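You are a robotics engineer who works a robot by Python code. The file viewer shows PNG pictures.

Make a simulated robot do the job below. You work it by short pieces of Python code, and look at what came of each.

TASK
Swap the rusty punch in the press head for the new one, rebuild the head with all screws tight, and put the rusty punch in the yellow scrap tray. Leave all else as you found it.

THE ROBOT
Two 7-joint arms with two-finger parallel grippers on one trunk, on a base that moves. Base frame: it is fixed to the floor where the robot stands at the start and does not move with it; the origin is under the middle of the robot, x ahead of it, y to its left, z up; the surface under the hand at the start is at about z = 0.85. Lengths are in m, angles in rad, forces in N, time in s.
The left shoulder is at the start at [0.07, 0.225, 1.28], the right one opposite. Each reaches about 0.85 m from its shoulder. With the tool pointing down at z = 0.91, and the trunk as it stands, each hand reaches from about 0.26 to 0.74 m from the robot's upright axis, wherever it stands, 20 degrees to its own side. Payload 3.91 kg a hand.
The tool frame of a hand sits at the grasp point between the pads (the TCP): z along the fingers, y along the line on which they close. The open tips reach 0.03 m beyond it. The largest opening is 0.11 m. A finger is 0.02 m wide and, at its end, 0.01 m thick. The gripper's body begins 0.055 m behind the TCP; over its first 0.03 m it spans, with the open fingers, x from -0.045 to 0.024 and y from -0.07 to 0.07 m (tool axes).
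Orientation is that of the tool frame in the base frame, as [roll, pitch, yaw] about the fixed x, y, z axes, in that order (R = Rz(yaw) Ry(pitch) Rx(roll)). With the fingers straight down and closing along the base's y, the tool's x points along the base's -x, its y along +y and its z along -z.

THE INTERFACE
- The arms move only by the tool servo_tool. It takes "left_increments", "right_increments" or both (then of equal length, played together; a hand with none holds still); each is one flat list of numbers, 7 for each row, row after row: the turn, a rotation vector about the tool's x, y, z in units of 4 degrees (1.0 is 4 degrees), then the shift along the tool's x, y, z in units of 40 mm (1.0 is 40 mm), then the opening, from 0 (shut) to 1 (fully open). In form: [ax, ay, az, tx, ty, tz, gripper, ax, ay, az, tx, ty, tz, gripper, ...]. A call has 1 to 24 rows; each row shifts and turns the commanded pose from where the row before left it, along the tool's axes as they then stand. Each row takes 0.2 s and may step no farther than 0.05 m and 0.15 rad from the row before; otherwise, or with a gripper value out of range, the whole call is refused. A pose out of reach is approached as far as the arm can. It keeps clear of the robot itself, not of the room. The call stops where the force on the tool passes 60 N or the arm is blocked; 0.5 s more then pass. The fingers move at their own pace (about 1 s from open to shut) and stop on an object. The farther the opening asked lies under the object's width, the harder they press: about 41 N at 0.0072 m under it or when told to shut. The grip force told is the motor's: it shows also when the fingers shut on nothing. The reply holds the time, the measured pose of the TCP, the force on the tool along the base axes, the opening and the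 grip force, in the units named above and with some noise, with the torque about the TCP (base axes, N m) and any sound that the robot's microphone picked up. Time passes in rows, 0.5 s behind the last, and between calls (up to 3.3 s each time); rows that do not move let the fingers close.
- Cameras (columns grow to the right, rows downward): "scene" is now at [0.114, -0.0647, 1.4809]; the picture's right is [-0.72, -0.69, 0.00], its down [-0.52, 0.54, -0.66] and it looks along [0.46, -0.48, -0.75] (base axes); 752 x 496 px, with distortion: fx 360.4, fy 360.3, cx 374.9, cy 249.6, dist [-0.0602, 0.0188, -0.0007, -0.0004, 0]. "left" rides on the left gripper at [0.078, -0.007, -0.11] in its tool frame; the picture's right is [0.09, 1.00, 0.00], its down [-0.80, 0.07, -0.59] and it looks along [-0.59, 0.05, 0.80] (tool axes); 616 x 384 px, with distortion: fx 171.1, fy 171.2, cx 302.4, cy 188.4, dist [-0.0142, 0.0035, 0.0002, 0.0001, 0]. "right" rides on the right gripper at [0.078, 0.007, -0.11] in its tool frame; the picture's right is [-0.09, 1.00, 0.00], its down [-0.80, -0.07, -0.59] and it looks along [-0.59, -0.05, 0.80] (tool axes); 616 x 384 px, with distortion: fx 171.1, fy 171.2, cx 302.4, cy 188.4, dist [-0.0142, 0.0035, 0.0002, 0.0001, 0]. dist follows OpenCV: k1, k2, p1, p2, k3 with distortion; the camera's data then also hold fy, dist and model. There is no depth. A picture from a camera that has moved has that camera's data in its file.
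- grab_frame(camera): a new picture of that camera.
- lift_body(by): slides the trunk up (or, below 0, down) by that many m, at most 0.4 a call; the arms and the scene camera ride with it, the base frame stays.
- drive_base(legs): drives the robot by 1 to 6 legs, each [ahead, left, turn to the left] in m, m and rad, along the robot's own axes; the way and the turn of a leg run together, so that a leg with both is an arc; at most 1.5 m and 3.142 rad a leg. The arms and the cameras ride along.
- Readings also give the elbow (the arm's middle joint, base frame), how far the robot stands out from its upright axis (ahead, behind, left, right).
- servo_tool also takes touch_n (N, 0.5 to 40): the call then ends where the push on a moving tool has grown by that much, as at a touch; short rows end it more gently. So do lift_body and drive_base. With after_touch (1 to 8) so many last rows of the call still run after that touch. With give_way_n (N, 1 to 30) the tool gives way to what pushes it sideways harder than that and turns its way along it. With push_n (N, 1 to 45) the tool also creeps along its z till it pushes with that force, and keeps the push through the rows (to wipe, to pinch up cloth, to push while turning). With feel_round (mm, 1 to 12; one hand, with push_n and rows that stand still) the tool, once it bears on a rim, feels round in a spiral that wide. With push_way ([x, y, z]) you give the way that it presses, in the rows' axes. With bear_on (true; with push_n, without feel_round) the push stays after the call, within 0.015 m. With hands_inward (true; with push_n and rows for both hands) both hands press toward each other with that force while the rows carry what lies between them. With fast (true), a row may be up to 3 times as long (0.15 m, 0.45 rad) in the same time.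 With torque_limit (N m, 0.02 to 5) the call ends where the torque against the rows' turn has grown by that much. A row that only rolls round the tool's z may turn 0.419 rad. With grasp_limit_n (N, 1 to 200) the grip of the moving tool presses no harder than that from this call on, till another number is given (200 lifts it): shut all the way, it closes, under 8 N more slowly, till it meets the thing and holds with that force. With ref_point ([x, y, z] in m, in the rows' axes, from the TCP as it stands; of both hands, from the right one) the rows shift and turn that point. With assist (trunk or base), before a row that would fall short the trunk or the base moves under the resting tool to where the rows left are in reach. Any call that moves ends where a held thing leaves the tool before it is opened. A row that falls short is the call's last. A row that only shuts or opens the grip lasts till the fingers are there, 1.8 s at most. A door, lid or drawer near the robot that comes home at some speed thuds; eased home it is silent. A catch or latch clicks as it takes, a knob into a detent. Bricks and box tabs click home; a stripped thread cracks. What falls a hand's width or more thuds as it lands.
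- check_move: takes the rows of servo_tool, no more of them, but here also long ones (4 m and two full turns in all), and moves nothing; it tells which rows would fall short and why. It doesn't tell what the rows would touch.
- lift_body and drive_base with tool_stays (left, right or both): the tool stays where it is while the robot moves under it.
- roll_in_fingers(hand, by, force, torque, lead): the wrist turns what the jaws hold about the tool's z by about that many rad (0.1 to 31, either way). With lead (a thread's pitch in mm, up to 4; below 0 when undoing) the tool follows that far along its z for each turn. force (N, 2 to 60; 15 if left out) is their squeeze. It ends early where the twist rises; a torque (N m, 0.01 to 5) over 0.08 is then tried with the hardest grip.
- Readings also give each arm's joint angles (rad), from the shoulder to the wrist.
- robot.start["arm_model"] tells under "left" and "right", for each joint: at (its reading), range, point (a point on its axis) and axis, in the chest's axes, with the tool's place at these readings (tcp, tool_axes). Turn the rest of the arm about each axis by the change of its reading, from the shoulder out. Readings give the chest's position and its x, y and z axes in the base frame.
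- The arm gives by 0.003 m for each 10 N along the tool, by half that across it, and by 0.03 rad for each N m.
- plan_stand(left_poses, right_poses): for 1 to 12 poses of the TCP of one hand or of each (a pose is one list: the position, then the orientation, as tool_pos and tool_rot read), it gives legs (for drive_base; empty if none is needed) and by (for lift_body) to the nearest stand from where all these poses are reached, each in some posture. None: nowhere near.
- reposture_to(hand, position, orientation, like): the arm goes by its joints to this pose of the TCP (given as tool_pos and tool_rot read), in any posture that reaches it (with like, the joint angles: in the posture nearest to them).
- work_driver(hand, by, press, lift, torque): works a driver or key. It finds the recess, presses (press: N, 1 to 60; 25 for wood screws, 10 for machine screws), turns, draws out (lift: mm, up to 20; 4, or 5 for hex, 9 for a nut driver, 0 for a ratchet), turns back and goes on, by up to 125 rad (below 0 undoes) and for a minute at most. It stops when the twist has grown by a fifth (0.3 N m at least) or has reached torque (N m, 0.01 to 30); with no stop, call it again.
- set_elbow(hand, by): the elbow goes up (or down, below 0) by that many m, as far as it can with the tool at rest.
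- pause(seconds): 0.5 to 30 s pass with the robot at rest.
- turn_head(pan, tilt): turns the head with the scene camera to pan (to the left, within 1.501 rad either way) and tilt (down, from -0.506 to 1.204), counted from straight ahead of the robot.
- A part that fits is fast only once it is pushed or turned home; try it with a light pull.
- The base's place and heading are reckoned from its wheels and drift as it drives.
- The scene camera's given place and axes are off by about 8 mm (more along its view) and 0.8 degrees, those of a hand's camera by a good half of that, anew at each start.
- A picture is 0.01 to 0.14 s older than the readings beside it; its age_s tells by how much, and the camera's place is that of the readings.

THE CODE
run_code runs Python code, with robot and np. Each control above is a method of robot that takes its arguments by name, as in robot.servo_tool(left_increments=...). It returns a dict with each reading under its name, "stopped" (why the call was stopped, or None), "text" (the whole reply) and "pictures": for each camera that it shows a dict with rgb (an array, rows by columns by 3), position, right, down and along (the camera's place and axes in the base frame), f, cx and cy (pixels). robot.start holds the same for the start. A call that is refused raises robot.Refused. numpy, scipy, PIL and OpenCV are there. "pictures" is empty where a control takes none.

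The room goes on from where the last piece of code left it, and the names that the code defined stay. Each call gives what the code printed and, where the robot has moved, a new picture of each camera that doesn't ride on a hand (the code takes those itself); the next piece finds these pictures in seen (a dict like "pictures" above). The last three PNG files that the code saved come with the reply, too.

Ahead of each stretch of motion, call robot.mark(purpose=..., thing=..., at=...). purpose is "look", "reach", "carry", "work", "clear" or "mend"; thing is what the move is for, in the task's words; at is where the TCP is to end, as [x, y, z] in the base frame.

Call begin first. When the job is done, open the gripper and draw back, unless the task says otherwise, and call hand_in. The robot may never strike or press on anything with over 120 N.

Request:
begin()

```text
The code runs in /workdir/runs/start0.
time_s: 0.0
left_tool_pos: [0.5117, -0.0182, 1.0821]
left_tool_rot: [3.14, 0.0, 3.14]
left_force: [0.1, -0.4, 0.6]
left_wrist_torque: [-0.02, 0.0, 0.03]
left_opening: 0.1101
left_gripper_force: 0.0
left_joint angles: [1.88, 0.084, -1.791, 1.316, -1.461, 0.342, 2.787]
left_elbow: [0.358, 0.2304, 1.3661]
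right_tool_pos: [0.3181, -0.3848, 1.1285]
right_tool_rot: [-3.141, 0.0, 3.141]
right_force: [0.1, -0.4, 0.1]
right_wrist_torque: [0.0, -0.02, 0.04]
right_opening: 0.1098
right_gripper_force: 0.1
right_joint angles: [0.274, 2.281, -0.215, 2.311, -1.152, 0.565, 2.255]
right_elbow: [0.0359, -0.4549, 1.4722]
trunk travel left (down, up): [-0.775, 0.165]
robot x, y, heading: [-0.0006, 0.0004, -0.002]
stands out: [0.559, 0.265, 0.298, 0.537]
chest position: [0.0051, -0.0018, 1.2797]
chest axes: [[1.0, 0.0, -0.0035], [0.0, 1.0, 0.0018], [0.0035, -0.0018, 1.0]]
head pan, tilt: [-0.812, 0.841]
at 0 s; pictures: scene
```

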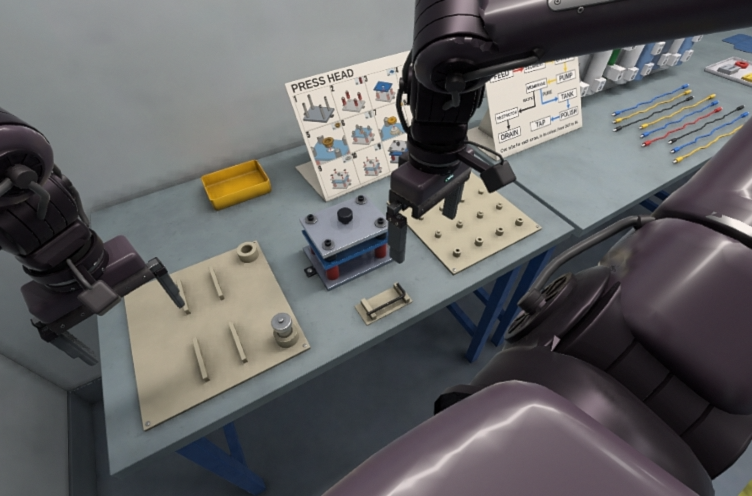

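```python
from PIL import Image
import cv2, json
print(robot.start.keys())
def save(p,name,scale=1,crop=None):
    im=Image.fromarray(p['rgb'])
    if crop: im=im.crop(crop)
    if scale!=1: im=im.resize((int(im.width*scale),int(im.height*scale)),Image.LANCZOS)
    im.save(name)
P={}
for c in ['scene','left','right']:
    r=robot.grab_frame(camera=c)
    P[c]=r['pictures'][c]
    print(c,{k:v for k,v in P[c].items() if k!='rgb'})
save(P['scene'],'s.png',4,(270,40,550,340))
save(P['left'],'l.png',2)
save(P['right'],'r.png',2)
print(robot.start['arm_model'])
print([m for m in dir(robot) if not m.startswith('_')])
```

```text
dict_keys(['stopped', 'text', 'time_s', 'left_tool_pos', 'left_tool_rot', 'left_force', 'left_wrist_torque', 'left_opening', 'left_gripper_force', 'left_joint angles', 'left_elbow', 'right_tool_pos', 'right_tool_rot', 'right_force', 'right_wrist_torque', 'right_opening', 'right_gripper_force', 'right_joint angles', 'right_elbow', 'trunk travel left (down, up)', 'robot x, y, heading', 'stands out', 'chest position', 'chest axes', 'head pan, tilt', 'pictures', 'arm_model'])
scene {'position': array([ 0.114 , -0.0647,  1.4809]), 'right': array([-0.7248, -0.6889,  0.0013]), 'down': array([-0.5163,  0.5419, -0.6631]), 'along': array([ 0.4562, -0.4813, -0.7485]), 'f': 360.4, 'cx': 374.9, 'cy': 249.6, 'fy': 360.3, 'dist': array([-0.0602,  0.0188, -0.0007, -0.0004,  0.    ]), 'model': 'radial', 'age_s': 0.046}
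left {'position': array([ 0.4331, -0.0252,  1.192 ]), 'right': array([-0.0884,  0.9961,  0.0018]), 'down': array([0.8007, 0.07  , 0.595 ]), 'along': array([ 0.5925,  0.054 , -0.8038]), 'f': 171.1, 'cx': 302.4, 'cy': 188.4, 'fy': 171.2, 'dist': array([-0.0142,  0.0035,  0.0002,  0.0001,  0.    ]), 'model': 'radial', 'age_s': 0.044}
right {'position': array([ 0.2388, -0.3784,  1.2382]), 'right': array([0.0883, 0.9961, 0.0013]), 'down': array([ 0.8012, -0.0718,  0.5941]), 'along': array([ 0.5919, -0.0514, -0.8044]), 'f': 171.1, 'cx': 302.4, 'cy': 188.4, 'fy': 171.2, 'dist': array([-0.0142,  0.0035,  0.0002,  0.0001,  0.    ]), 'model': 'radial', 'age_s': 0.047}
{'left': {'at': [1.8792, 0.08325, -1.79123, 1.31545, -1.46067, 0.34296, 2.78799], 'range': [[-1.15192, 2.96706], [-0.40143, 2.56563], [-2.56563, 2.56563], [0.03491, 2.51327], [-1.46608, 1.46608], [-2.00713, 2.00713], [-3.00197, 3.00197]], 'point': [[0.0656, 0.1573, 0.0001], [0.0656, 0.2273, 0.0], [0.1509, 0.2349, 0.0275], [0.353, 0.233, 0.0881], [0.4787, -0.0227, 0.0668], [0.5029, -0.0141, -0.0036], [0.5032, -0.0143, -0.0586]], 'axis': [[0.0, -1.0, 0.0018], [-0.3068, 0.0017, 0.9518], [-0.9485, -0.0838, -0.3056], [0.282, 0.2162, -0.9347], [-0.8813, -0.3267, -0.3415], [-0.3459, 0.9382, -0.005], [-0.0069, 0.0027, 1.0]], 'slides': [False, False, False, False, False, False, False], 'tcp': [0.5042, -0.0147, -0.1936], 'tool_axes': [[-1.0, 0.0004, -0.0069], [0.0004, 1.0, -0.0027], [0.0069, -0.0027, -1.0]]}, 'right': {'at': [0.27489, 2.28132, -0.21502, 2.31064, -1.15122, 0.56514, 2.25479], 'range': [[-1.15192, 2.96706], [-0.40143, 2.56563], [-2.56563, 2.56563], [0.03491, 2.51327], [-1.46608, 1.46608], [-2.00713, 2.00713], [-3.00197, 3.00197]], 'point': [[0.0656, -0.1527, 0.0007], [0.0656, -0.2227, 0.0008], [0.0494, -0.2908, 0.0574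], [0.0315, -0.4525, 0.1917], [0.2836, -0.3494, 0.1055], [0.3094, -0.3807, 0.0424], [0.3097, -0.3809, -0.0126]], 'axis': [[0.0, -1.0, 0.0018], [-0.9615, -0.0005, -0.2747], [-0.1792, -0.7568, 0.6286], [0.0017, 0.6387, 0.7695], [0.5309, -0.6527, 0.5405], [0.7746, 0.6324, 0.0028], [0.0059, -0.0028, -1.0]], 'slides': [False, False, False, False, False, False, False], 'tcp': [0.3105, -0.3812, -0.1476], 'tool_axes': [[-1.0, -0.0006, -0.0059], [-0.0006, 1.0, -0.0028], [0.0059, -0.0028, -1.0]]}}
['Refused', 'start']
at 0 s; pictures: s.png, l.png, r.png
```

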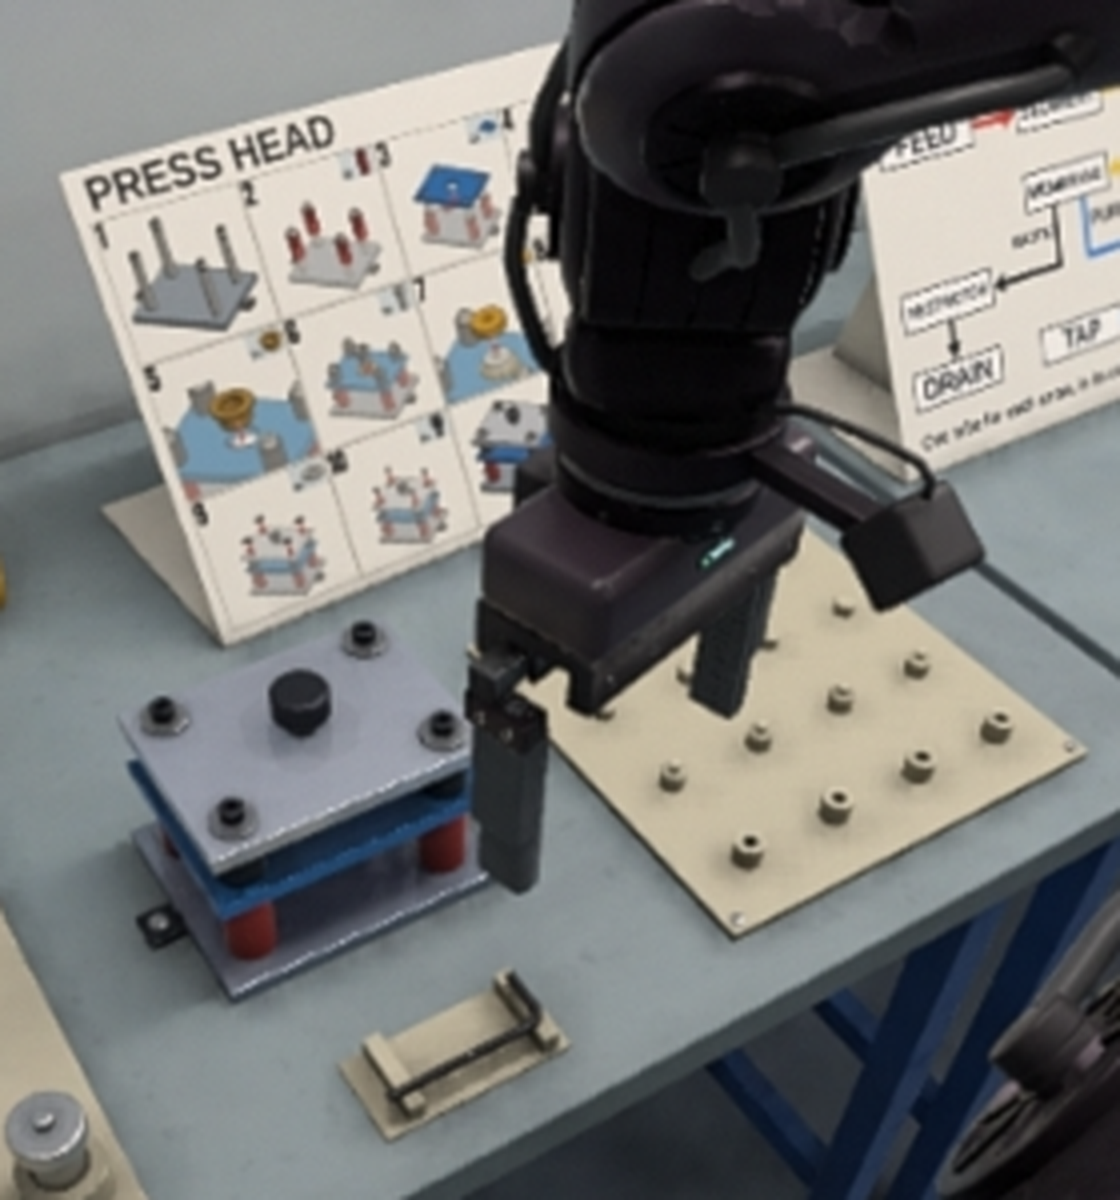

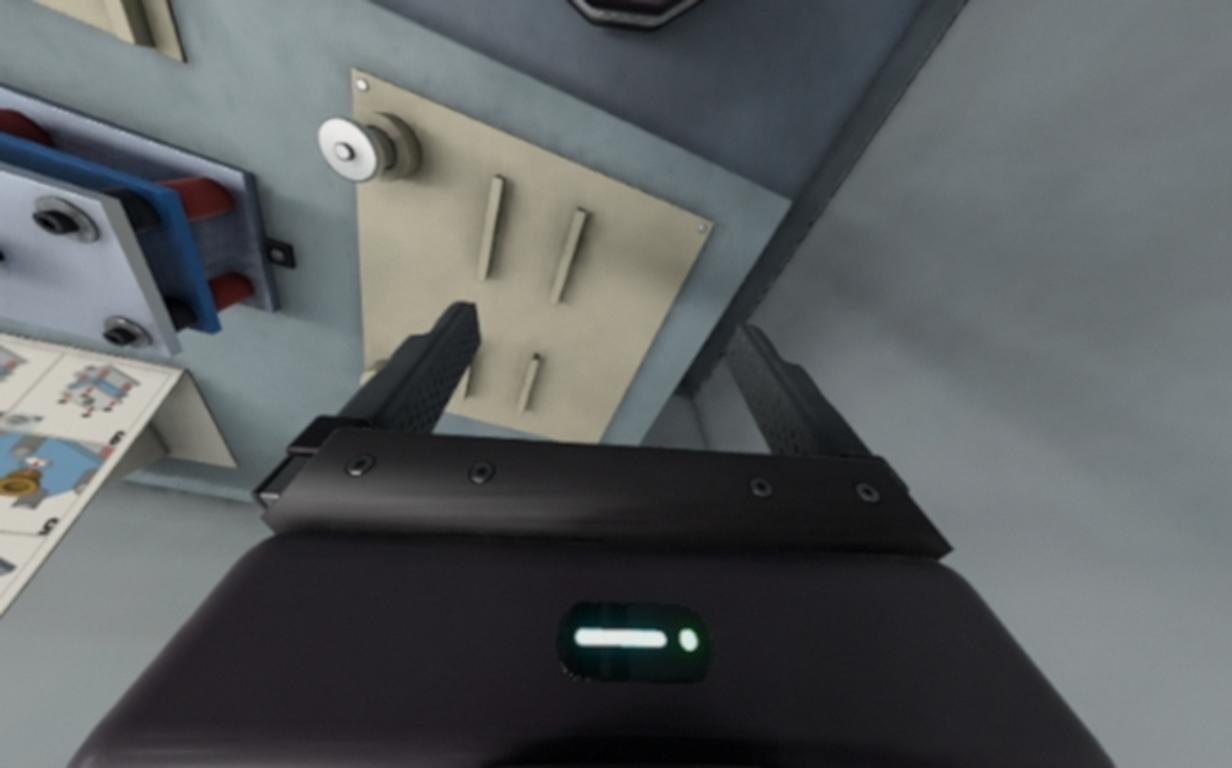

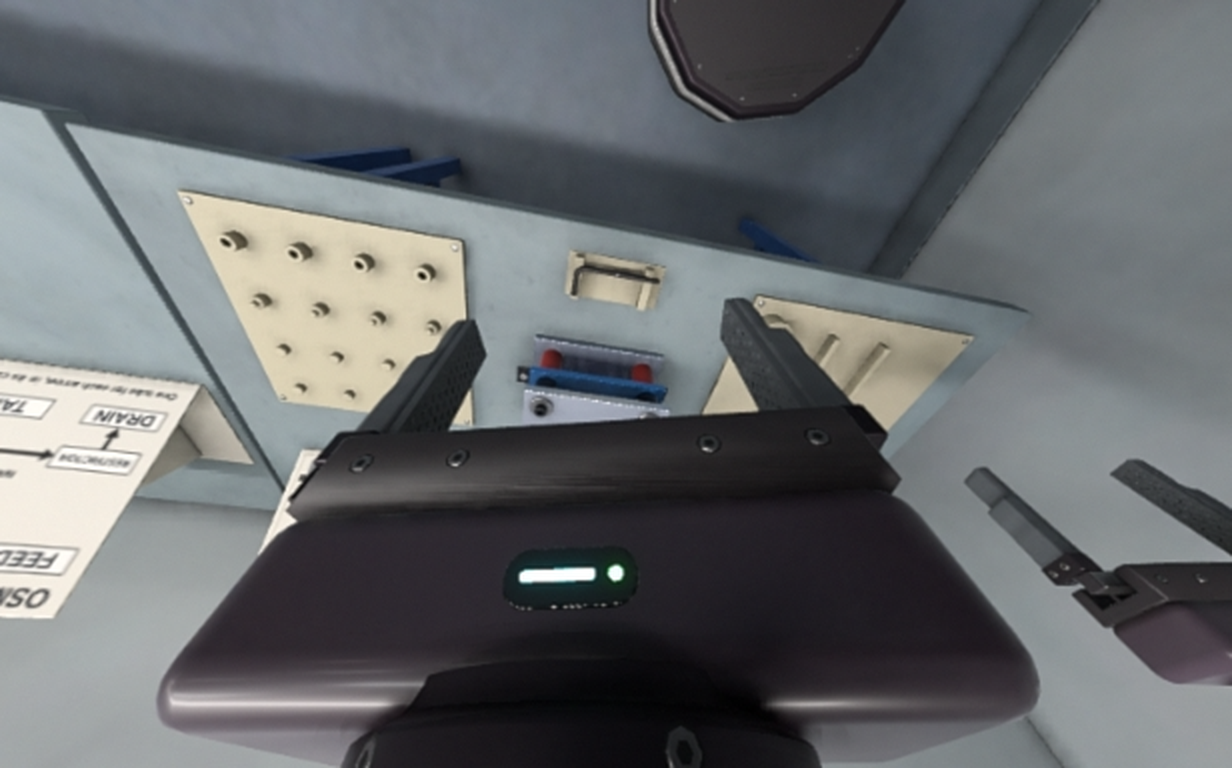

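```python
from scipy.spatial.transform import Rotation as Rot
np.set_printoptions(precision=4,suppress=True,linewidth=160)
def ray(p,u,v):
    K=np.array([[p['f'],0,p['cx']],[0,p['fy'],p['cy']],[0,0,1]])
    x,y=cv2.undistortPoints(np.array([[[u,v]]],float),K,np.array(p['dist'],float))[0,0]
    d=x*np.array(p['right'])+y*np.array(p['down'])+np.array(p['along'])
    return np.array(p['position']),d/np.linalg.norm(d)
def onz(p,u,v,z):
    o,d=ray(p,u,v); return o+d*(z-o[2])/d[2]
def proj(p,X):
    X=np.atleast_2d(np.array(X,float))-p['position']
    c=np.stack([X@p['right'],X@p['down'],X@p['along']],1)
    K=np.array([[p['f'],0,p['cx']],[0,p['fy'],p['cy']],[0,0,1]])
    return cv2.projectPoints(c,np.zeros(3),np.zeros(3),K,np.array(p['dist'],float))[0][:,0]
def tri(obs):
    A=np.zeros((3,3));b=np.zeros(3);R=[]
    for p,u,v in obs:
        o,d=ray(p,u,v);M=np.eye(3)-np.outer(d,d);A+=M;b+=M@o;R.append((o,M))
    X=np.linalg.solve(A,b)
    return X,[float(np.linalg.norm(M@(X-o))) for o,M in R]
S=P['scene'];L=P['left'];Rr=P['right']
print('table edge',onz(S,110,473,.85),onz(S,570,232,.85), onz(Rr,515,156,.85), onz(Rr,35,62,.85),onz(L,395,101,.85))
print('pad corner',tri([(S,310,347),(L,176,34),(Rr,379,147)]))
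print('pad corner2',tri([(S,144,431),(L,357,112),(Rr,487,168)]))
print('pad R corner',tri([(S,453.5,274.5),(Rr,232,120)]),tri([(S,541.5,228),(Rr,88.5,95.5)]))
print('new punch',tri([(S,281,320.5),(L,172,76)]))
print('screw',tri([(S,327.8,242.5),(L,24,110)]),tri([(S,310.5,217.5),(L,58,168)]),tri([(S,380.7,220.5),(Rr,270,204)]))
print('tray',onz(S,236,186,.85))
print('card',onz(S,326,201,.85))
save(S,'s.png',2)
save(S,'s2.png',8,(280,50,420,200))
save(S,'s3.png',6,(220,185,420,365))
```

```text
table edge [0.4765 0.1482 0.85  ] [ 0.1868 -0.8479  0.85  ] [0.4713 0.1369 0.85  ] [ 0.1933 -0.8666  0.85  ] [0.474  0.1478 0.85  ]
pad corner (array([ 0.4151, -0.2098,  0.856 ]), [0.004477473326840046, 0.003203749732328929, 0.0017076018308259389])
pad corner2 (array([0.4989, 0.0835, 0.8511]), [0.0010282466852142404, 0.00041646910741285664, 0.0013983336622503926])
pad R corner (array([ 0.327 , -0.5451,  0.8387]), [0.0013629568196699146, 0.0013629568196698813]) (array([ 0.2532, -0.8536,  0.8149]), [0.0009365969438488122, 0.0009365969438487098])
new punch (array([ 0.4593, -0.1892,  0.9273]), [0.003714865226181722, 0.0037148652261815053])
screw (array([ 0.5028, -0.3425,  0.9767]), [0.003508899028020081, 0.0035088990280201676]) (array([ 0.5819, -0.3644,  0.9759]), [0.003774334388035573, 0.0037743343880356035]) (array([ 0.4831, -0.4714,  0.9545]), [0.0006219436676705261, 0.000621943667670543])
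tray [ 0.9443 -0.3745  0.85  ]
card [ 0.7118 -0.5059  0.85  ]
at 0 s; pictures: s.png, s2.png, s3.png
```

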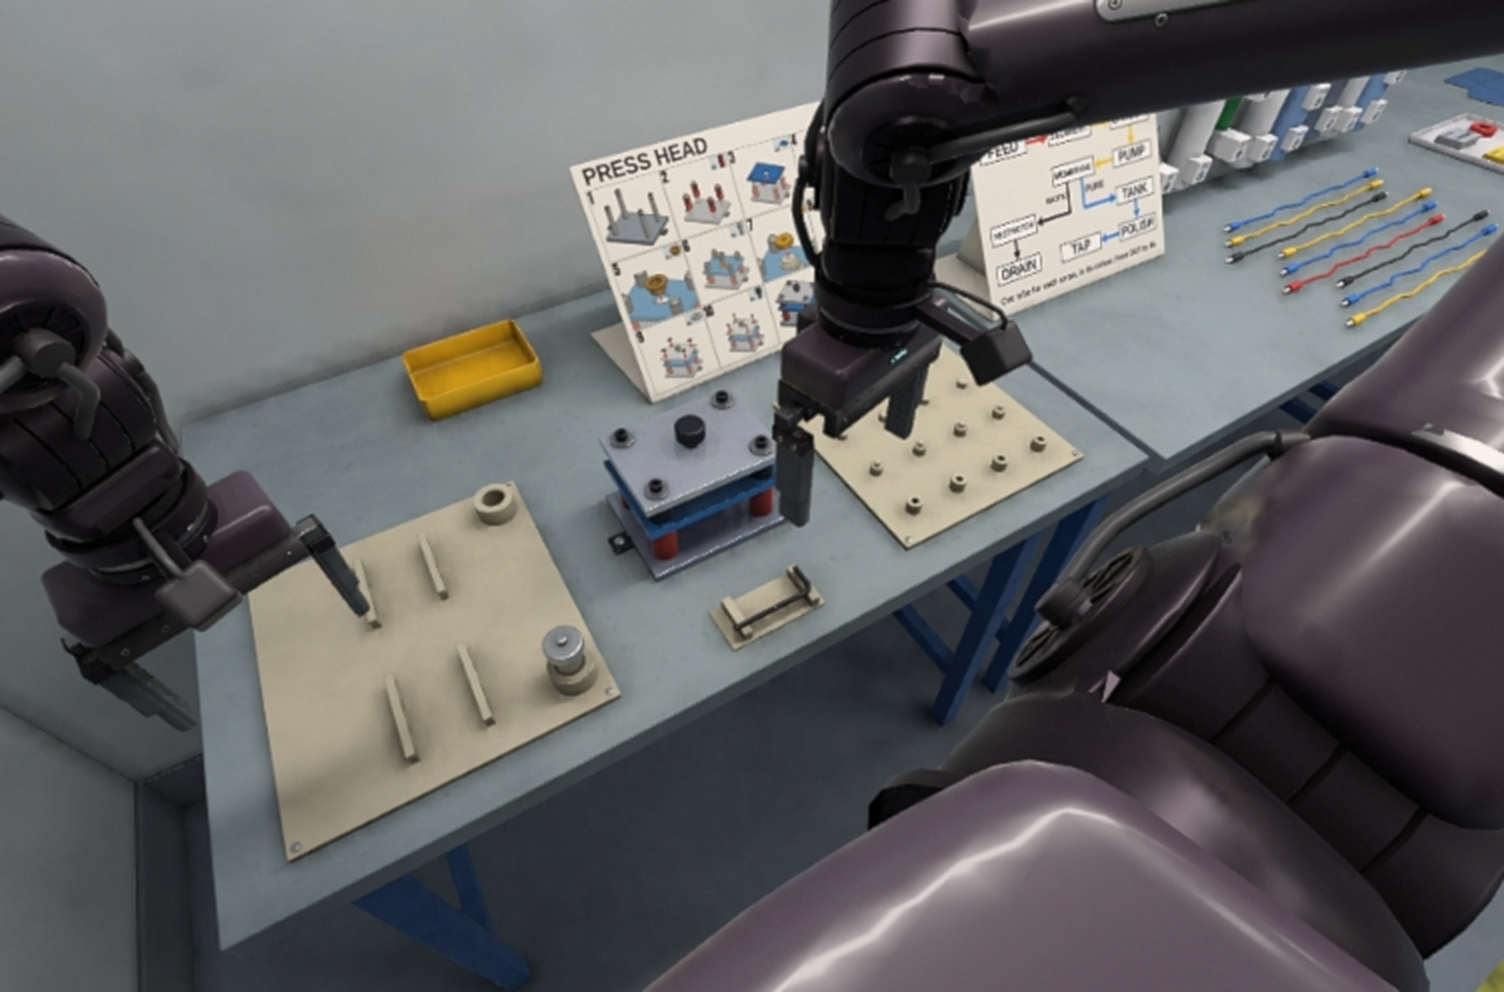

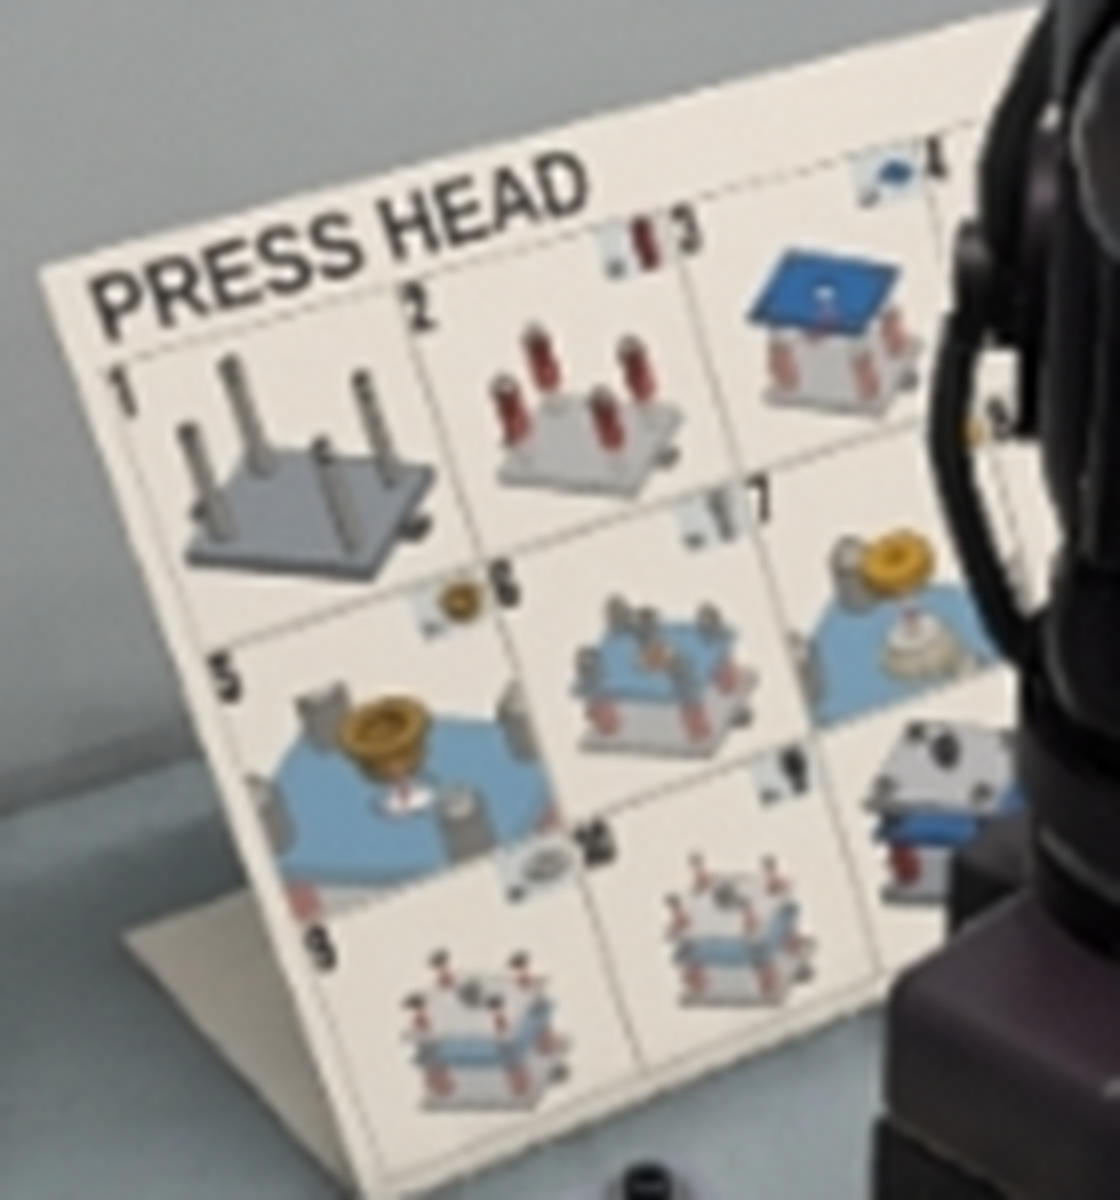

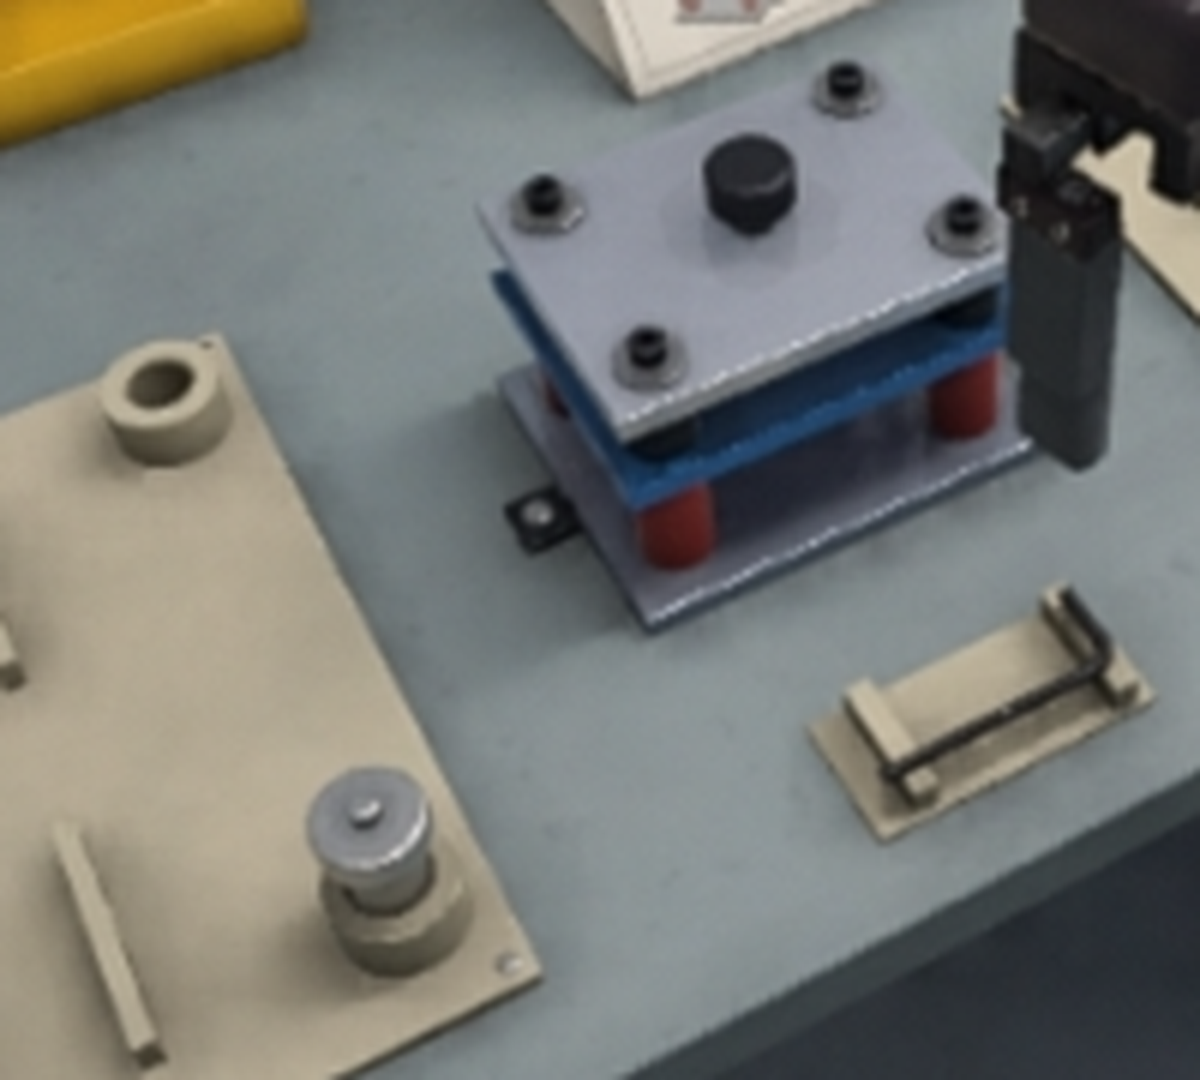

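```python
a=onz(S,144,431,.853);b=onz(S,541.5,228,.853)
print(a,b)
d=(a-b)[:2];d/=np.linalg.norm(d); th=np.arctan2(-d[0],d[1]);print(th)
a=onz(Rr,487,168,.853);b=onz(Rr,88.5,95.5,.853);d=(a-b)[:2];d/=np.linalg.norm(d); print(np.arctan2(-d[0],d[1]))
TH=-0.283
Rb=Rot.from_euler('z',TH).as_matrix()
def B(X): return Rb.T@np.array(X)
def W(X): return Rb@np.array(X)
for n,(u,v,z) in dict(edge=(110,473,.85),edge2=(570,232,.85),trayf1=(217.5,210,.85),trayf2=(270.5,191.5,.85),trim1=(201,174.5,.885),trim2=(257.5,160,.885),trim3=(271.5,181,.885),trim4=(213.5,201,.885),
   knob=(345,213,.995),s1=(327.8,242.5,.975),s2=(310.5,217.5,.975),s3=(380.7,220.5,.975),s4=(360.8,198,.975),newp=(281,320.5,.92),ring=(246.5,249,.875),
   keyend=(368.3,313.7,.868),keycorner=(404.5,295,.868),keyshort=(397.3,283.5,.868),h1=(457,252,.868),h4=(519,221,.868),w1=(438,233,.868),rail1=(205,378,.868),rail1b=(195,340,.868),rail2=(244,359,.868),rail2b=(231,323,.868),card=(326,201,.85)).items():
    print(n,B(onz(S,u,v,z)))
for z in (.1,.2,.3,.4,.6,.75): print(z,onz(Rr,365,60,z),onz(L,320,14,z),onz(S,510,335,z))
def pose(u,v,z,pitch=0,yaw=0):
    R=Rb@Rot.from_euler('z',yaw).as_matrix()@Rot.from_euler('y',-pitch).as_matrix()@np.diag([-1,1,-1.])
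    return list(W([u,v,z]))+list(Rot.from_matrix(R).as_euler('xyz'))
for pt in (0,0.5,0.9):
    try: print(pt,robot.plan_stand(left_poses=[pose(.99,-.1,.92,pt)])['text'])
    except Exception as e: print(e)
try: print(robot.plan_stand(left_poses=[pose(.99,-.1,.92,.7),pose(.626,-.255,1.05),pose(.5,-.05,.93)],right_poses=[pose(.626,-.255,1.05),pose(.47,-.25,.9),pose(.5,-.6,.9)])['text'])
except Exception as e: print(e)
```

```text
[0.4966 0.0831 0.853 ] [ 0.2453 -0.8071  0.853 ]
-0.27508839224589926
-0.27014406073848746
edge [0.4161 0.2754 0.85  ]
edge2 [ 0.4161 -0.762   0.85  ]
trayf1 [ 0.937  -0.0257  0.85  ]
trayf2 [ 0.9382 -0.172   0.85  ]
trim1 [ 1.0629 -0.0217  0.885 ]
trim2 [ 1.0484 -0.1788  0.885 ]
trim3 [ 0.9342 -0.1811  0.885 ]
trim4 [ 0.9317 -0.0254  0.885 ]
knob [ 0.6126 -0.2452  0.995 ]
s1 [ 0.5753 -0.1879  0.975 ]
s2 [ 0.656 -0.187  0.975]
s3 [ 0.5764 -0.3063  0.975 ]
s4 [ 0.6578 -0.305   0.975 ]
newp [ 0.4948 -0.0518  0.92  ]
ring [ 0.7385 -0.0509  0.875 ]
keyend [ 0.4573 -0.2084  0.868 ]
keycorner [ 0.4585 -0.2943  0.868 ]
keyshort [ 0.4905 -0.2972  0.868 ]
h1 [ 0.4964 -0.4616  0.868 ]
h4 [ 0.4987 -0.6599  0.868 ]
w1 [ 0.5664 -0.4605  0.868 ]
rail1 [0.486  0.1042 0.868 ]
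rail1b [0.5698 0.1032 0.868 ]
rail2 [0.4867 0.0333 0.868 ]
rail2b [0.572  0.0332 0.868 ]
card [ 0.8247 -0.287   0.85  ]
0.1 [ 0.2554 -0.042   0.1   ] [0.2465 0.0406 0.1   ] [ 0.2011 -0.9973  0.1   ]
0.2 [ 0.254  -0.0716  0.2   ] [0.2636 0.0346 0.2   ] [ 0.1948 -0.9297  0.2   ]
0.3 [ 0.2525 -0.1011  0.3   ] [0.2807 0.0286 0.3   ] [ 0.1885 -0.8622  0.3   ]
0.4 [ 0.251  -0.1307  0.4   ] [0.2978 0.0225 0.4   ] [ 0.1822 -0.7947  0.4   ]
0.6 [ 0.2481 -0.1898  0.6   ] [0.332  0.0105 0.6   ] [ 0.1695 -0.6596  0.6   ]
0.75 [ 0.2459 -0.2341  0.75  ] [0.3576 0.0014 0.75  ] [ 0.1601 -0.5583  0.75  ]
0 legs: [[0.375, -0.3, 0.0], [0.0, 0.0, -0.262]]
by: 0.0
0.5 legs: [[0.375, -0.225, 0.0]]
by: -0.1
0.9 legs: [[0.375, -0.225, 0.0]]
by: 0.0
legs: [[0.15, -0.375, 0.0], [0.0, 0.0, -0.524]]
by: 0.1
at 0 s; pictures: scene
```

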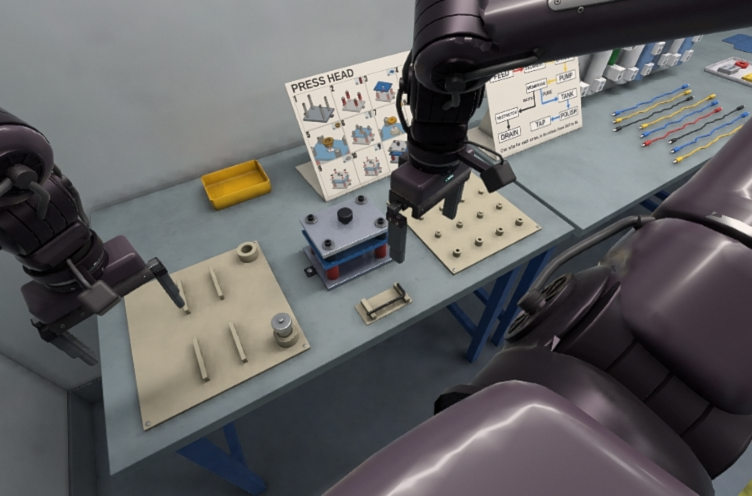

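```python
from scipy.optimize import least_squares
AM=robot.start['arm_model']
def fk(h,q,full=False):
    m=AM[h];R=np.eye(3);t=np.zeros(3);pts=[]
    for i in range(7):
        p=np.array(m['point'][i]);a=np.array(m['axis'][i]);a=a/np.linalg.norm(a)
        pts.append(R@p+t)
        Ri=Rot.from_rotvec(a*(q[i]-m['at'][i])).as_matrix()
        t=R@(p-Ri@p)+t;R=R@Ri
    X=R@np.array(m['tcp'])+t;Rt=R@np.array(m['tool_axes']).T
    return (X,Rt,pts) if full else (X,Rt)
def ik(h,X,Rt,q0=None,n=4,seed=0):
    m=AM[h];lo,hi=np.array(m['range']).T;rng=np.random.default_rng(seed);best=None
    for k in range(n):
        s=np.clip((np.array(m['at']) if q0 is None else np.array(q0))+(rng.normal(0,.6,7) if k else 0),lo+.02,hi-.02)
        def f(q):
            x,r=fk(h,q)
            mg=np.minimum(q-lo,hi-q)
            return np.r_[(x-X)*100,Rot.from_matrix(r@Rt.T).as_rotvec()*20,0.05*np.exp(-mg*3)]
        r=least_squares(f,s,bounds=(lo,hi),max_nfev=60)
        x,rr=fk(h,r.x);e=np.linalg.norm(x-X)+.2*np.linalg.norm(Rot.from_matrix(rr@Rt.T).as_rotvec())
        mg=np.min(np.minimum(r.x-lo,hi-r.x))
        if best is None or (round(e,3),-mg)<(round(best[1],3),-best[2]): best=(r.x,e,mg)
        if e<.001 and mg>.15: break
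    return best
DOWN=np.diag([-1,1,-1.])
def Rz(a): return Rot.from_euler('z',a).as_matrix()
def Ry(a): return Rot.from_euler('y',a).as_matrix()
def Rx(a): return Rot.from_euler('x',a).as_matrix()
import time;t0=time.time()
for u0,v0,dz in [(.12,-.25,0),(.12,-.25,.1),(.17,-.25,.1)]:
    print(u0,v0,dz)
    for h,n,(u,v,z) in [('right','key',(.457,-.25,.89)),('left','key',(.457,-.25,.89)),('right','s1',(.575,-.188,1.1)),('left','s3',(.576,-.306,1.1)),('left','s4',(.657,-.306,1.1)),('right','s2',(.657,-.188,1.0)),('right','h4',(.498,-.66,.9)),('right','w4',(.566,-.66,.89)),('left','h4',(.498,-.66,.9)),('left','rail',(.53,.068,.92)),('right','rail',(.53,.068,.92)),('right','newp',(.495,-.05,.94))]:
        q,e,mg=ik(h,np.array([u-u0,v-v0,z-1.28-dz]),DOWN,n=2)
        print('  ',h,n,round(e,3),round(mg,2),q.round(2),fk(h,q,1)[2][3].round(2))
print(time.time()-t0)
```

```text
0.12 -0.25 0
   right key 0.153 0.0 [-1.15  2.57  0.73  2.25 -0.56 -0.07  3.  ] [ 0.31 -0.37  0.09]
   left key 0.018 0.0 [ 1.19  0.3  -1.61  1.79 -1.47 -0.37  3.  ] [ 0.34  0.3  -0.11]
   right s1 0.148 0.0 [-1.15  2.57  1.32  1.97 -1.02  0.28  3.  ] [ 0.31 -0.37  0.1 ]
   left s3 0.0 0.0 [ 2.    0.   -1.84  1.45 -1.36  0.46  3.  ] [0.34 0.21 0.12]
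   left s4 0.0 0.21 [ 2.03 -0.18 -2.11  1.06 -1.26  0.7   2.79] [0.33 0.16 0.12]
   right s2 0.204 0.0 [-1.15  2.57  1.02  1.89 -0.7   0.16  2.93] [ 0.31 -0.37  0.1 ]
   right h4 0.0 0.21 [ 1.14  1.41 -1.49  1.82 -1.26 -0.15  1.96] [ 0.13 -0.52 -0.03]
   right w4 0.0 0.24 [ 1.36  1.19 -1.72  1.55 -1.23 -0.07  1.92] [ 0.19 -0.49 -0.03]
   left h4 0.188 0.0 [ 0.77 -0.4  -1.27  1.01 -0.85 -0.85  2.26] [ 0.26  0.09 -0.19]
   left rail 0.0 0.29 [ 1.74  1.12 -2.12  1.9  -1.18 -0.05  2.32] [0.21 0.49 0.01]
   right rail 0.445 0.0 [-1.15  2.57  0.97  2.19 -0.35 -0.    3.  ] [ 0.31 -0.37  0.1 ]
   right newp 0.318 0.0 [-1.15  2.57  0.95  2.21 -0.45  0.    3.  ] [ 0.31 -0.37  0.1 ]
0.12 -0.25 0.1
   right key 0.0 0.38 [-0.09  0.03 -0.59  1.71 -0.38 -1.63  0.97] [ 0.06 -0.22 -0.3 ]
   left key 0.0 0.15 [ 1.02  0.24 -1.71  1.56 -1.29 -0.53  2.85] [ 0.32  0.28 -0.16]
   right s1 0.173 0.0 [-1.15  2.57  1.06  2.03 -0.76  0.14  3.  ] [ 0.31 -0.37  0.1 ]
   left s3 0.0 0.03 [ 1.73  0.   -1.84  1.41 -1.33  0.21  2.98] [0.36 0.21 0.04]
   left s4 0.0 0.22 [ 1.78 -0.16 -2.04  1.01 -1.25  0.44  2.76] [0.35 0.16 0.05]
   right s2 0.251 0.0 [-1.15  2.57  0.81  1.93 -0.49  0.08  2.9 ] [ 0.31 -0.37  0.09]
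   right h4 0.0 0.3 [ 0.42  1.2  -0.86  1.58 -1.16 -0.34  1.74] [ 0.13 -0.5  -0.11]
   right w4 0.0 0.26 [ 0.69  1.01 -1.03  1.28 -1.2  -0.32  1.65] [ 0.18 -0.47 -0.13]
   left h4 0.193 0.0 [ 0.56 -0.4  -1.26  0.9  -0.5  -0.91  1.84] [ 0.21  0.09 -0.22]
   left rail 0.0 0.45 [ 1.33  1.05 -1.93  1.7  -1.02 -0.19  2.19] [ 0.23  0.48 -0.05]
   right rail 0.489 0.0 [-1.15  2.57  0.84  2.2  -0.29 -0.04  3.  ] [ 0.31 -0.37  0.1 ]
   right newp 0.366 0.0 [-1.15  2.57  0.79  2.23 -0.35 -0.05  3.  ] [ 0.31 -0.37  0.09]
0.17 -0.25 0.1
   right key 0.0 0.39 [-0.17  0.13 -0.71  1.83 -0.25 -1.62  0.96] [ 0.03 -0.25 -0.3 ]
   left key 0.0 0.05 [ 0.92  0.26 -1.67  1.68 -1.36 -0.65  2.95] [ 0.3   0.29 -0.18]
   right s1 0.163 0.0 [-1.15  2.57  1.07  2.11 -0.77  0.14  3.  ] [ 0.31 -0.37  0.1 ]
   left s3 0.017 0.0 [ 1.6   0.07 -1.67  1.54 -1.47  0.07  3.  ] [0.37 0.23 0.01]
   left s4 0.0 0.11 [ 1.76 -0.05 -1.91  1.27 -1.29  0.29  2.9 ] [0.36 0.19 0.05]
   right s2 0.232 0.0 [-1.15  2.57  0.82  2.01 -0.51  0.05  2.95] [ 0.31 -0.37  0.1 ]
   right h4 0.0 0.41 [ 0.19  1.33 -0.76  1.75 -1.05 -0.33  1.78] [ 0.1  -0.51 -0.08]
   right w4 0.0 0.31 [ 0.5   1.14 -0.92  1.49 -1.16 -0.34  1.71] [ 0.14 -0.49 -0.12]
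   left h4 0.18 0.0 [ 0.45 -0.4  -1.28  0.97 -0.44 -1.    1.79] [ 0.19  0.09 -0.24]
   left rail 0.0 0.45 [ 1.25  1.17 -1.89  1.87 -1.01 -0.29  2.2 ] [ 0.19  0.5  -0.05]
   right rail 0.485 0.0 [-1.15  2.57  0.83  2.26 -0.28 -0.05  3.  ] [ 0.31 -0.37  0.1 ]
   right newp 0.363 0.0 [-1.15  2.57  0.77  2.3  -0.33 -0.08  3.  ] [ 0.31 -0.37  0.09]
7.069164752960205
at 0 s; pictures: none, as the robot has not moved
```

```python
robot.mark(purpose='look',thing='press head and bench edge',at=[0.5117,-0.0182,1.0821])
r=robot.turn_head(pan=0.0,tilt=1.0)
print(r['text'])
S1=robot.grab_frame(camera='scene')['pictures']['scene']
save(S1,'s.png',2)
```

```text
time_s: 1.5
left_tool_pos: [0.5117, -0.018, 1.0824]
left_tool_rot: [3.14, -0.002, 3.14]
left_force: [0.0, 0.2, -0.4]
left_wrist_torque: [0.01, 0.01, 0.02]
left_opening: 0.1101
left_gripper_force: 0.0
left_joint angles: [1.88, 0.082, -1.791, 1.314, -1.463, 0.344, 2.787]
left_elbow: [0.3572, 0.229, 1.3661]
right_tool_pos: [0.3182, -0.3845, 1.1285]
right_tool_rot: [3.14, 0.0, 3.141]
right_force: [0.4, 0.3, -0.4]
right_wrist_torque: [0.01, 0.04, 0.02]
right_opening: 0.1098
right_gripper_force: 0.0
right_joint angles: [0.274, 2.281, -0.213, 2.311, -1.152, 0.567, 2.255]
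right_elbow: [0.0359, -0.4549, 1.4722]
trunk travel left (down, up): [-0.775, 0.165]
robot x, y, heading: [-0.0006, 0.0004, -0.002]
stands out: [0.559, 0.265, 0.297, 0.538]
chest position: [0.0052, -0.0018, 1.2797]
chest axes: [[1.0, 0.0, -0.0035], [0.0, 1.0, 0.0018], [0.0035, -0.0018, 1.0]]
head pan, tilt: [-0.002, 0.998]
at 2 s; pictures: scene, s.png
```

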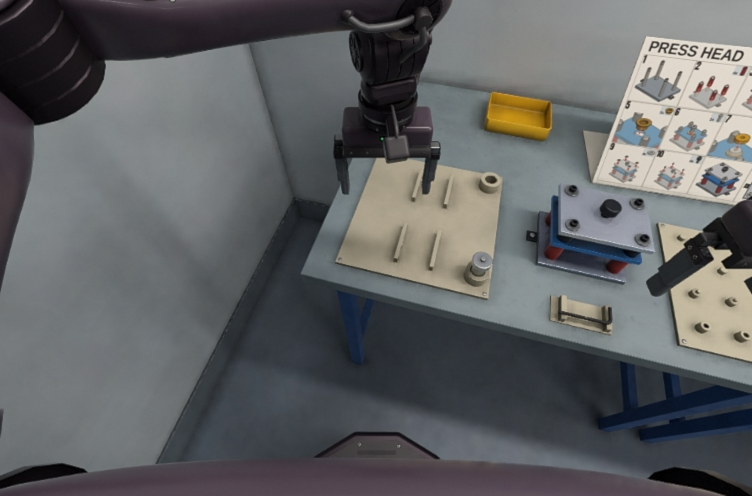

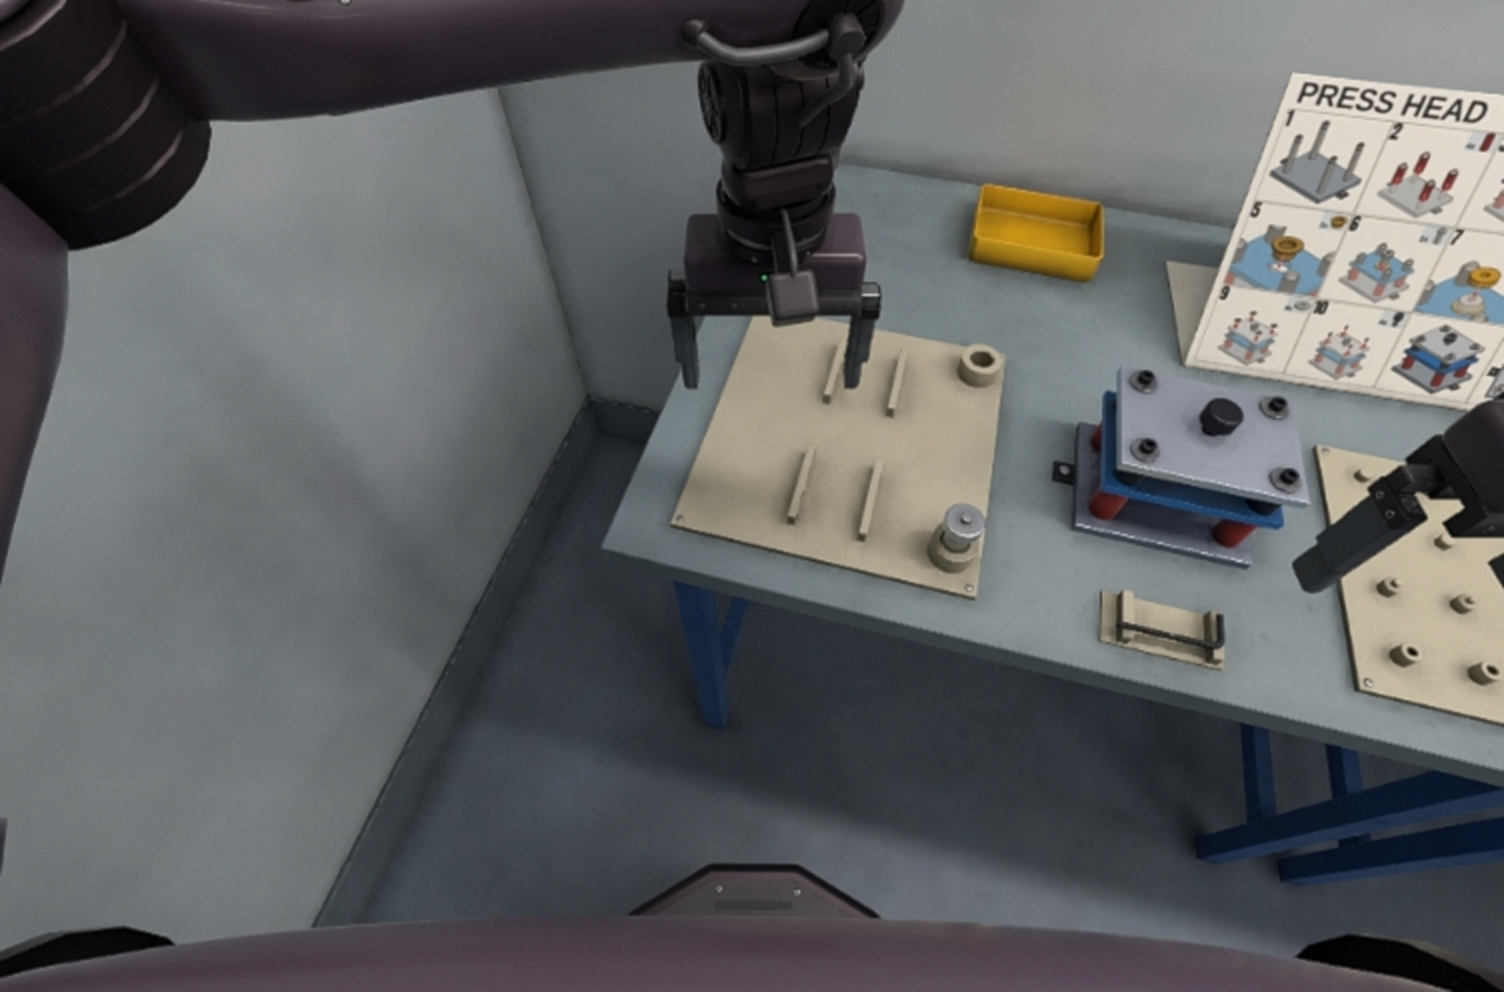

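```python
print(S1['position'],S1['along'])
print('leg L',B(onz(S1,357,363,0)),'leg R',B(onz(S1,600,428,0)))
print('base',tri([(S1,377,432),(L,322,14)]))
for z in (1.35,1.3,1.2,1.1): print(onz(S1,377,458,z))
print('wall',B(onz(S1,298,218,0)),B(onz(S1,178,462,0)))
qL=np.array([1.33,.6,-1.8,1.6,-1.1,-.1,1.0])
def best(h,X,yaws=(0,),pitch=0):
    out=None
    for y in yaws:
        q,e,mg=ik(h,X,Rz(y)@DOWN,q0=qL,n=1)
        if out is None or (round(e,3),-mg)<(round(out[1],3),-out[2]): out=(q,e,mg,y)
    return out
t0=time.time()
for u0,v0,hd,dz in [(.17,-.25,0,.05),(.17,-.15,0,0.05),(.19,-.12,0,0.0),(.17,-.2,.2,0.0),(.17,-.08,0,0.0)]:
    print(u0,v0,hd,dz)
    for h,n,(u,v,z) in [('right','key',(.457,-.25,.89)),('left','s3',(.576,-.306,1.06)),('left','s4',(.657,-.306,1.06)),('right','s2',(.657,-.188,1.0)),('right','h4',(.498,-.66,.9)),('right','rail',(.53,.068,.92)),('right','rail+',(.53,.068,1.02)),('right','newp',(.495,-.05,.94))]:
        X=Rz(-hd)@np.array([u-u0,v-v0,z-1.28-dz])
        q,e,mg,y=best(h,X,yaws=[(1 if h=='right' else -1)*np.pi/2-hd])
        print('  ',h,n,round(e,3),round(mg,2),q.round(2),fk(h,q,1)[2][3].round(2))
print(time.time()-t0)
```

```text
[ 0.1305 -0.0028  1.4684] [ 0.5387  0.0008 -0.8425]
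leg L [0.4836 0.2153 0.    ] leg R [ 0.4953 -0.7391  0.    ]
base (array([0.2565, 0.0176, 0.2023]), [0.02597916876544618, 0.0259791687654462])
[ 0.1347 -0.0032  1.35  ]
[ 0.1365 -0.0034  1.3   ]
[ 0.1401 -0.0037  1.2   ]
[ 0.1437 -0.0041  1.1   ]
wall [1.103  0.7307 0.    ] [-0.0419  0.7256  0.    ]
0.17 -0.25 0 0.05
   right key 0.0 0.34 [ 1.41  0.15 -2.05  1.88 -1.13 -0.3   1.7 ] [ 0.36 -0.25 -0.06]
   left s3 0.0 0.35 [ 1.94 -0.01 -1.99  1.67 -1.12  0.33  1.67] [0.35 0.21 0.1 ]
   left s4 0.0 0.31 [ 1.89 -0.08 -2.05  1.33 -1.16  0.43  1.42] [0.35 0.19 0.08]
   right s2 0.0 0.31 [ 1.72 -0.09 -2.04  1.25 -1.15  0.29  1.36] [ 0.36 -0.18  0.04]
   right h4 0.0 0.43 [ 1.14  1.48 -1.71  1.89 -1.04 -0.21  0.36] [ 0.11 -0.52 -0.02]
   right rail 0.101 0.0 [ 0.8  -0.4  -1.25  0.95 -1.13 -0.88  0.87] [ 0.26 -0.09 -0.18]
   right rail+ 0.103 0.0 [ 1.36 -0.4  -1.55  1.11 -1.28 -0.22  1.44] [ 0.33 -0.09 -0.05]
   right newp 0.003 0.0 [ 1.2  -0.4  -1.64  1.09 -1.47 -0.33  1.49] [ 0.32 -0.09 -0.1 ]
0.17 -0.15 0 0.05
   right key 0.0 0.38 [ 1.41  0.52 -2.09  2.07 -1.09 -0.4   1.49] [ 0.33 -0.36 -0.05]
   left s3 0.0 0.07 [ 1.9  -0.33 -1.97  1.3  -1.16  0.43  1.66] [0.33 0.11 0.08]
   left s4 0.004 0.0 [ 1.64 -0.4  -1.75  0.75 -1.47  0.19  1.16] [0.33 0.09 0.02]
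   right s2 0.0 0.29 [ 1.72  0.23 -2.    1.5  -1.18  0.17  1.27] [ 0.36 -0.27  0.04]
   right h4 0.0 0.45 [ 0.88  1.55 -1.44  1.65 -1.01 -0.05  0.08] [ 0.09 -0.52 -0.01]
   right rail 0.02 0.0 [ 1.05 -0.4  -1.46  0.91 -1.44 -0.56  1.23] [ 0.3  -0.09 -0.13]
   right rail+ 0.018 0.0 [ 1.46 -0.4  -1.62  1.12 -1.47 -0.09  1.52] [ 0.33 -0.09 -0.03]
   right newp 0.0 0.26 [ 1.53 -0.14 -1.96  1.61 -1.18 -0.05  1.75] [ 0.36 -0.16 -0.02]
0.19 -0.12 0 0.0
   right key 0.0 0.22 [ 1.58  0.63 -2.13  2.29 -1.13 -0.35  1.57] [ 0.32 -0.39 -0.01]
   left s3 0.0 0.0 [ 1.98 -0.4  -1.87  1.24 -1.26  0.51  1.66] [0.31 0.09 0.1 ]
   left s4 0.019 0.0 [ 1.77 -0.4  -1.72  0.87 -1.46  0.28  1.28] [0.33 0.09 0.05]
   right s2 0.0 0.36 [ 1.94  0.32 -2.11  1.72 -1.11  0.29  1.37] [ 0.34 -0.3   0.1 ]
   right h4 0.0 0.37 [ 0.93  1.69 -1.4   1.71 -1.1   0.01  0.02] [ 0.05 -0.52  0.01]
   right rail 0.0 0.0 [ 1.51 -0.4  -1.86  1.23 -1.3   0.04  1.64] [ 0.33 -0.09 -0.02]
   right rail+ 0.0 0.01 [ 1.94 -0.39 -1.88  1.41 -1.18  0.41  1.83] [ 0.32 -0.09  0.09]
   right newp 0.0 0.33 [ 1.76 -0.08 -1.98  1.86 -1.11  0.07  1.91] [ 0.36 -0.18  0.05]
0.17 -0.2 0.2 0.0
   right key 0.0 0.26 [ 1.61  0.51 -2.15  2.25 -1.1  -0.31  1.85] [ 0.34 -0.35  0.  ]
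   left s3 0.0 0.0 [ 2.06 -0.4  -1.92  1.31 -1.15  0.57  1.56] [0.31 0.09 0.12]
   left s4 0.026 0.0 [ 1.76 -0.4  -1.7   0.91 -1.44  0.26  1.13] [0.33 0.09 0.05]
   right s2 0.0 0.33 [ 1.92  0.36 -2.1   1.68 -1.14  0.29  1.49] [ 0.34 -0.31  0.09]
   right h4 0.0 0.46 [ 1.1   1.92 -1.68  1.96 -1.01 -0.05  0.22] [-0.01 -0.51  0.04]
   right rail 0.005 0.0 [ 1.31 -0.4  -1.59  0.88 -1.47 -0.23  1.47] [ 0.33 -0.09 -0.07]
   right rail+ 0.002 0.0 [ 1.68 -0.4  -1.7   1.04 -1.47  0.18  1.65] [ 0.33 -0.09  0.03]
   right newp 0.0 0.31 [ 1.74 -0.09 -1.98  1.7  -1.13  0.12  1.98] [ 0.36 -0.18  0.04]
0.17 -0.08 0 0.0
   right key 0.0 0.24 [ 1.58  0.83 -2.13  2.27 -1.13 -0.34  1.37] [ 0.28 -0.43 -0.01]
   left s3 0.033 0.0 [ 1.77 -0.4  -1.66  1.07 -1.42  0.23  1.49] [0.33 0.09 0.05]
   left s4 0.056 0.0 [ 1.77 -0.4  -1.75  0.87 -1.33  0.29  1.31] [0.33 0.09 0.05]
   right s2 0.0 0.31 [ 1.92  0.42 -2.1   1.68 -1.15  0.28  1.23] [ 0.33 -0.33  0.09]
   right h4 0.0 0.33 [ 0.77  1.62 -1.21  1.5  -1.14  0.06 -0.09] [ 0.07 -0.52  0.  ]
   right rail 0.0 0.12 [ 1.61 -0.29 -1.94  1.38 -1.2   0.11  1.68] [ 0.35 -0.12  0.01]
   right rail+ 0.0 0.13 [ 1.98 -0.27 -1.94  1.53 -1.1   0.42  1.83] [ 0.33 -0.12  0.11]
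   right newp 0.0 0.35 [ 1.75  0.07 -2.    1.92 -1.12  0.04  1.82] [ 0.36 -0.23  0.05]
7.78124475479126
at 2 s; pictures: none, as the robot has not moved
```

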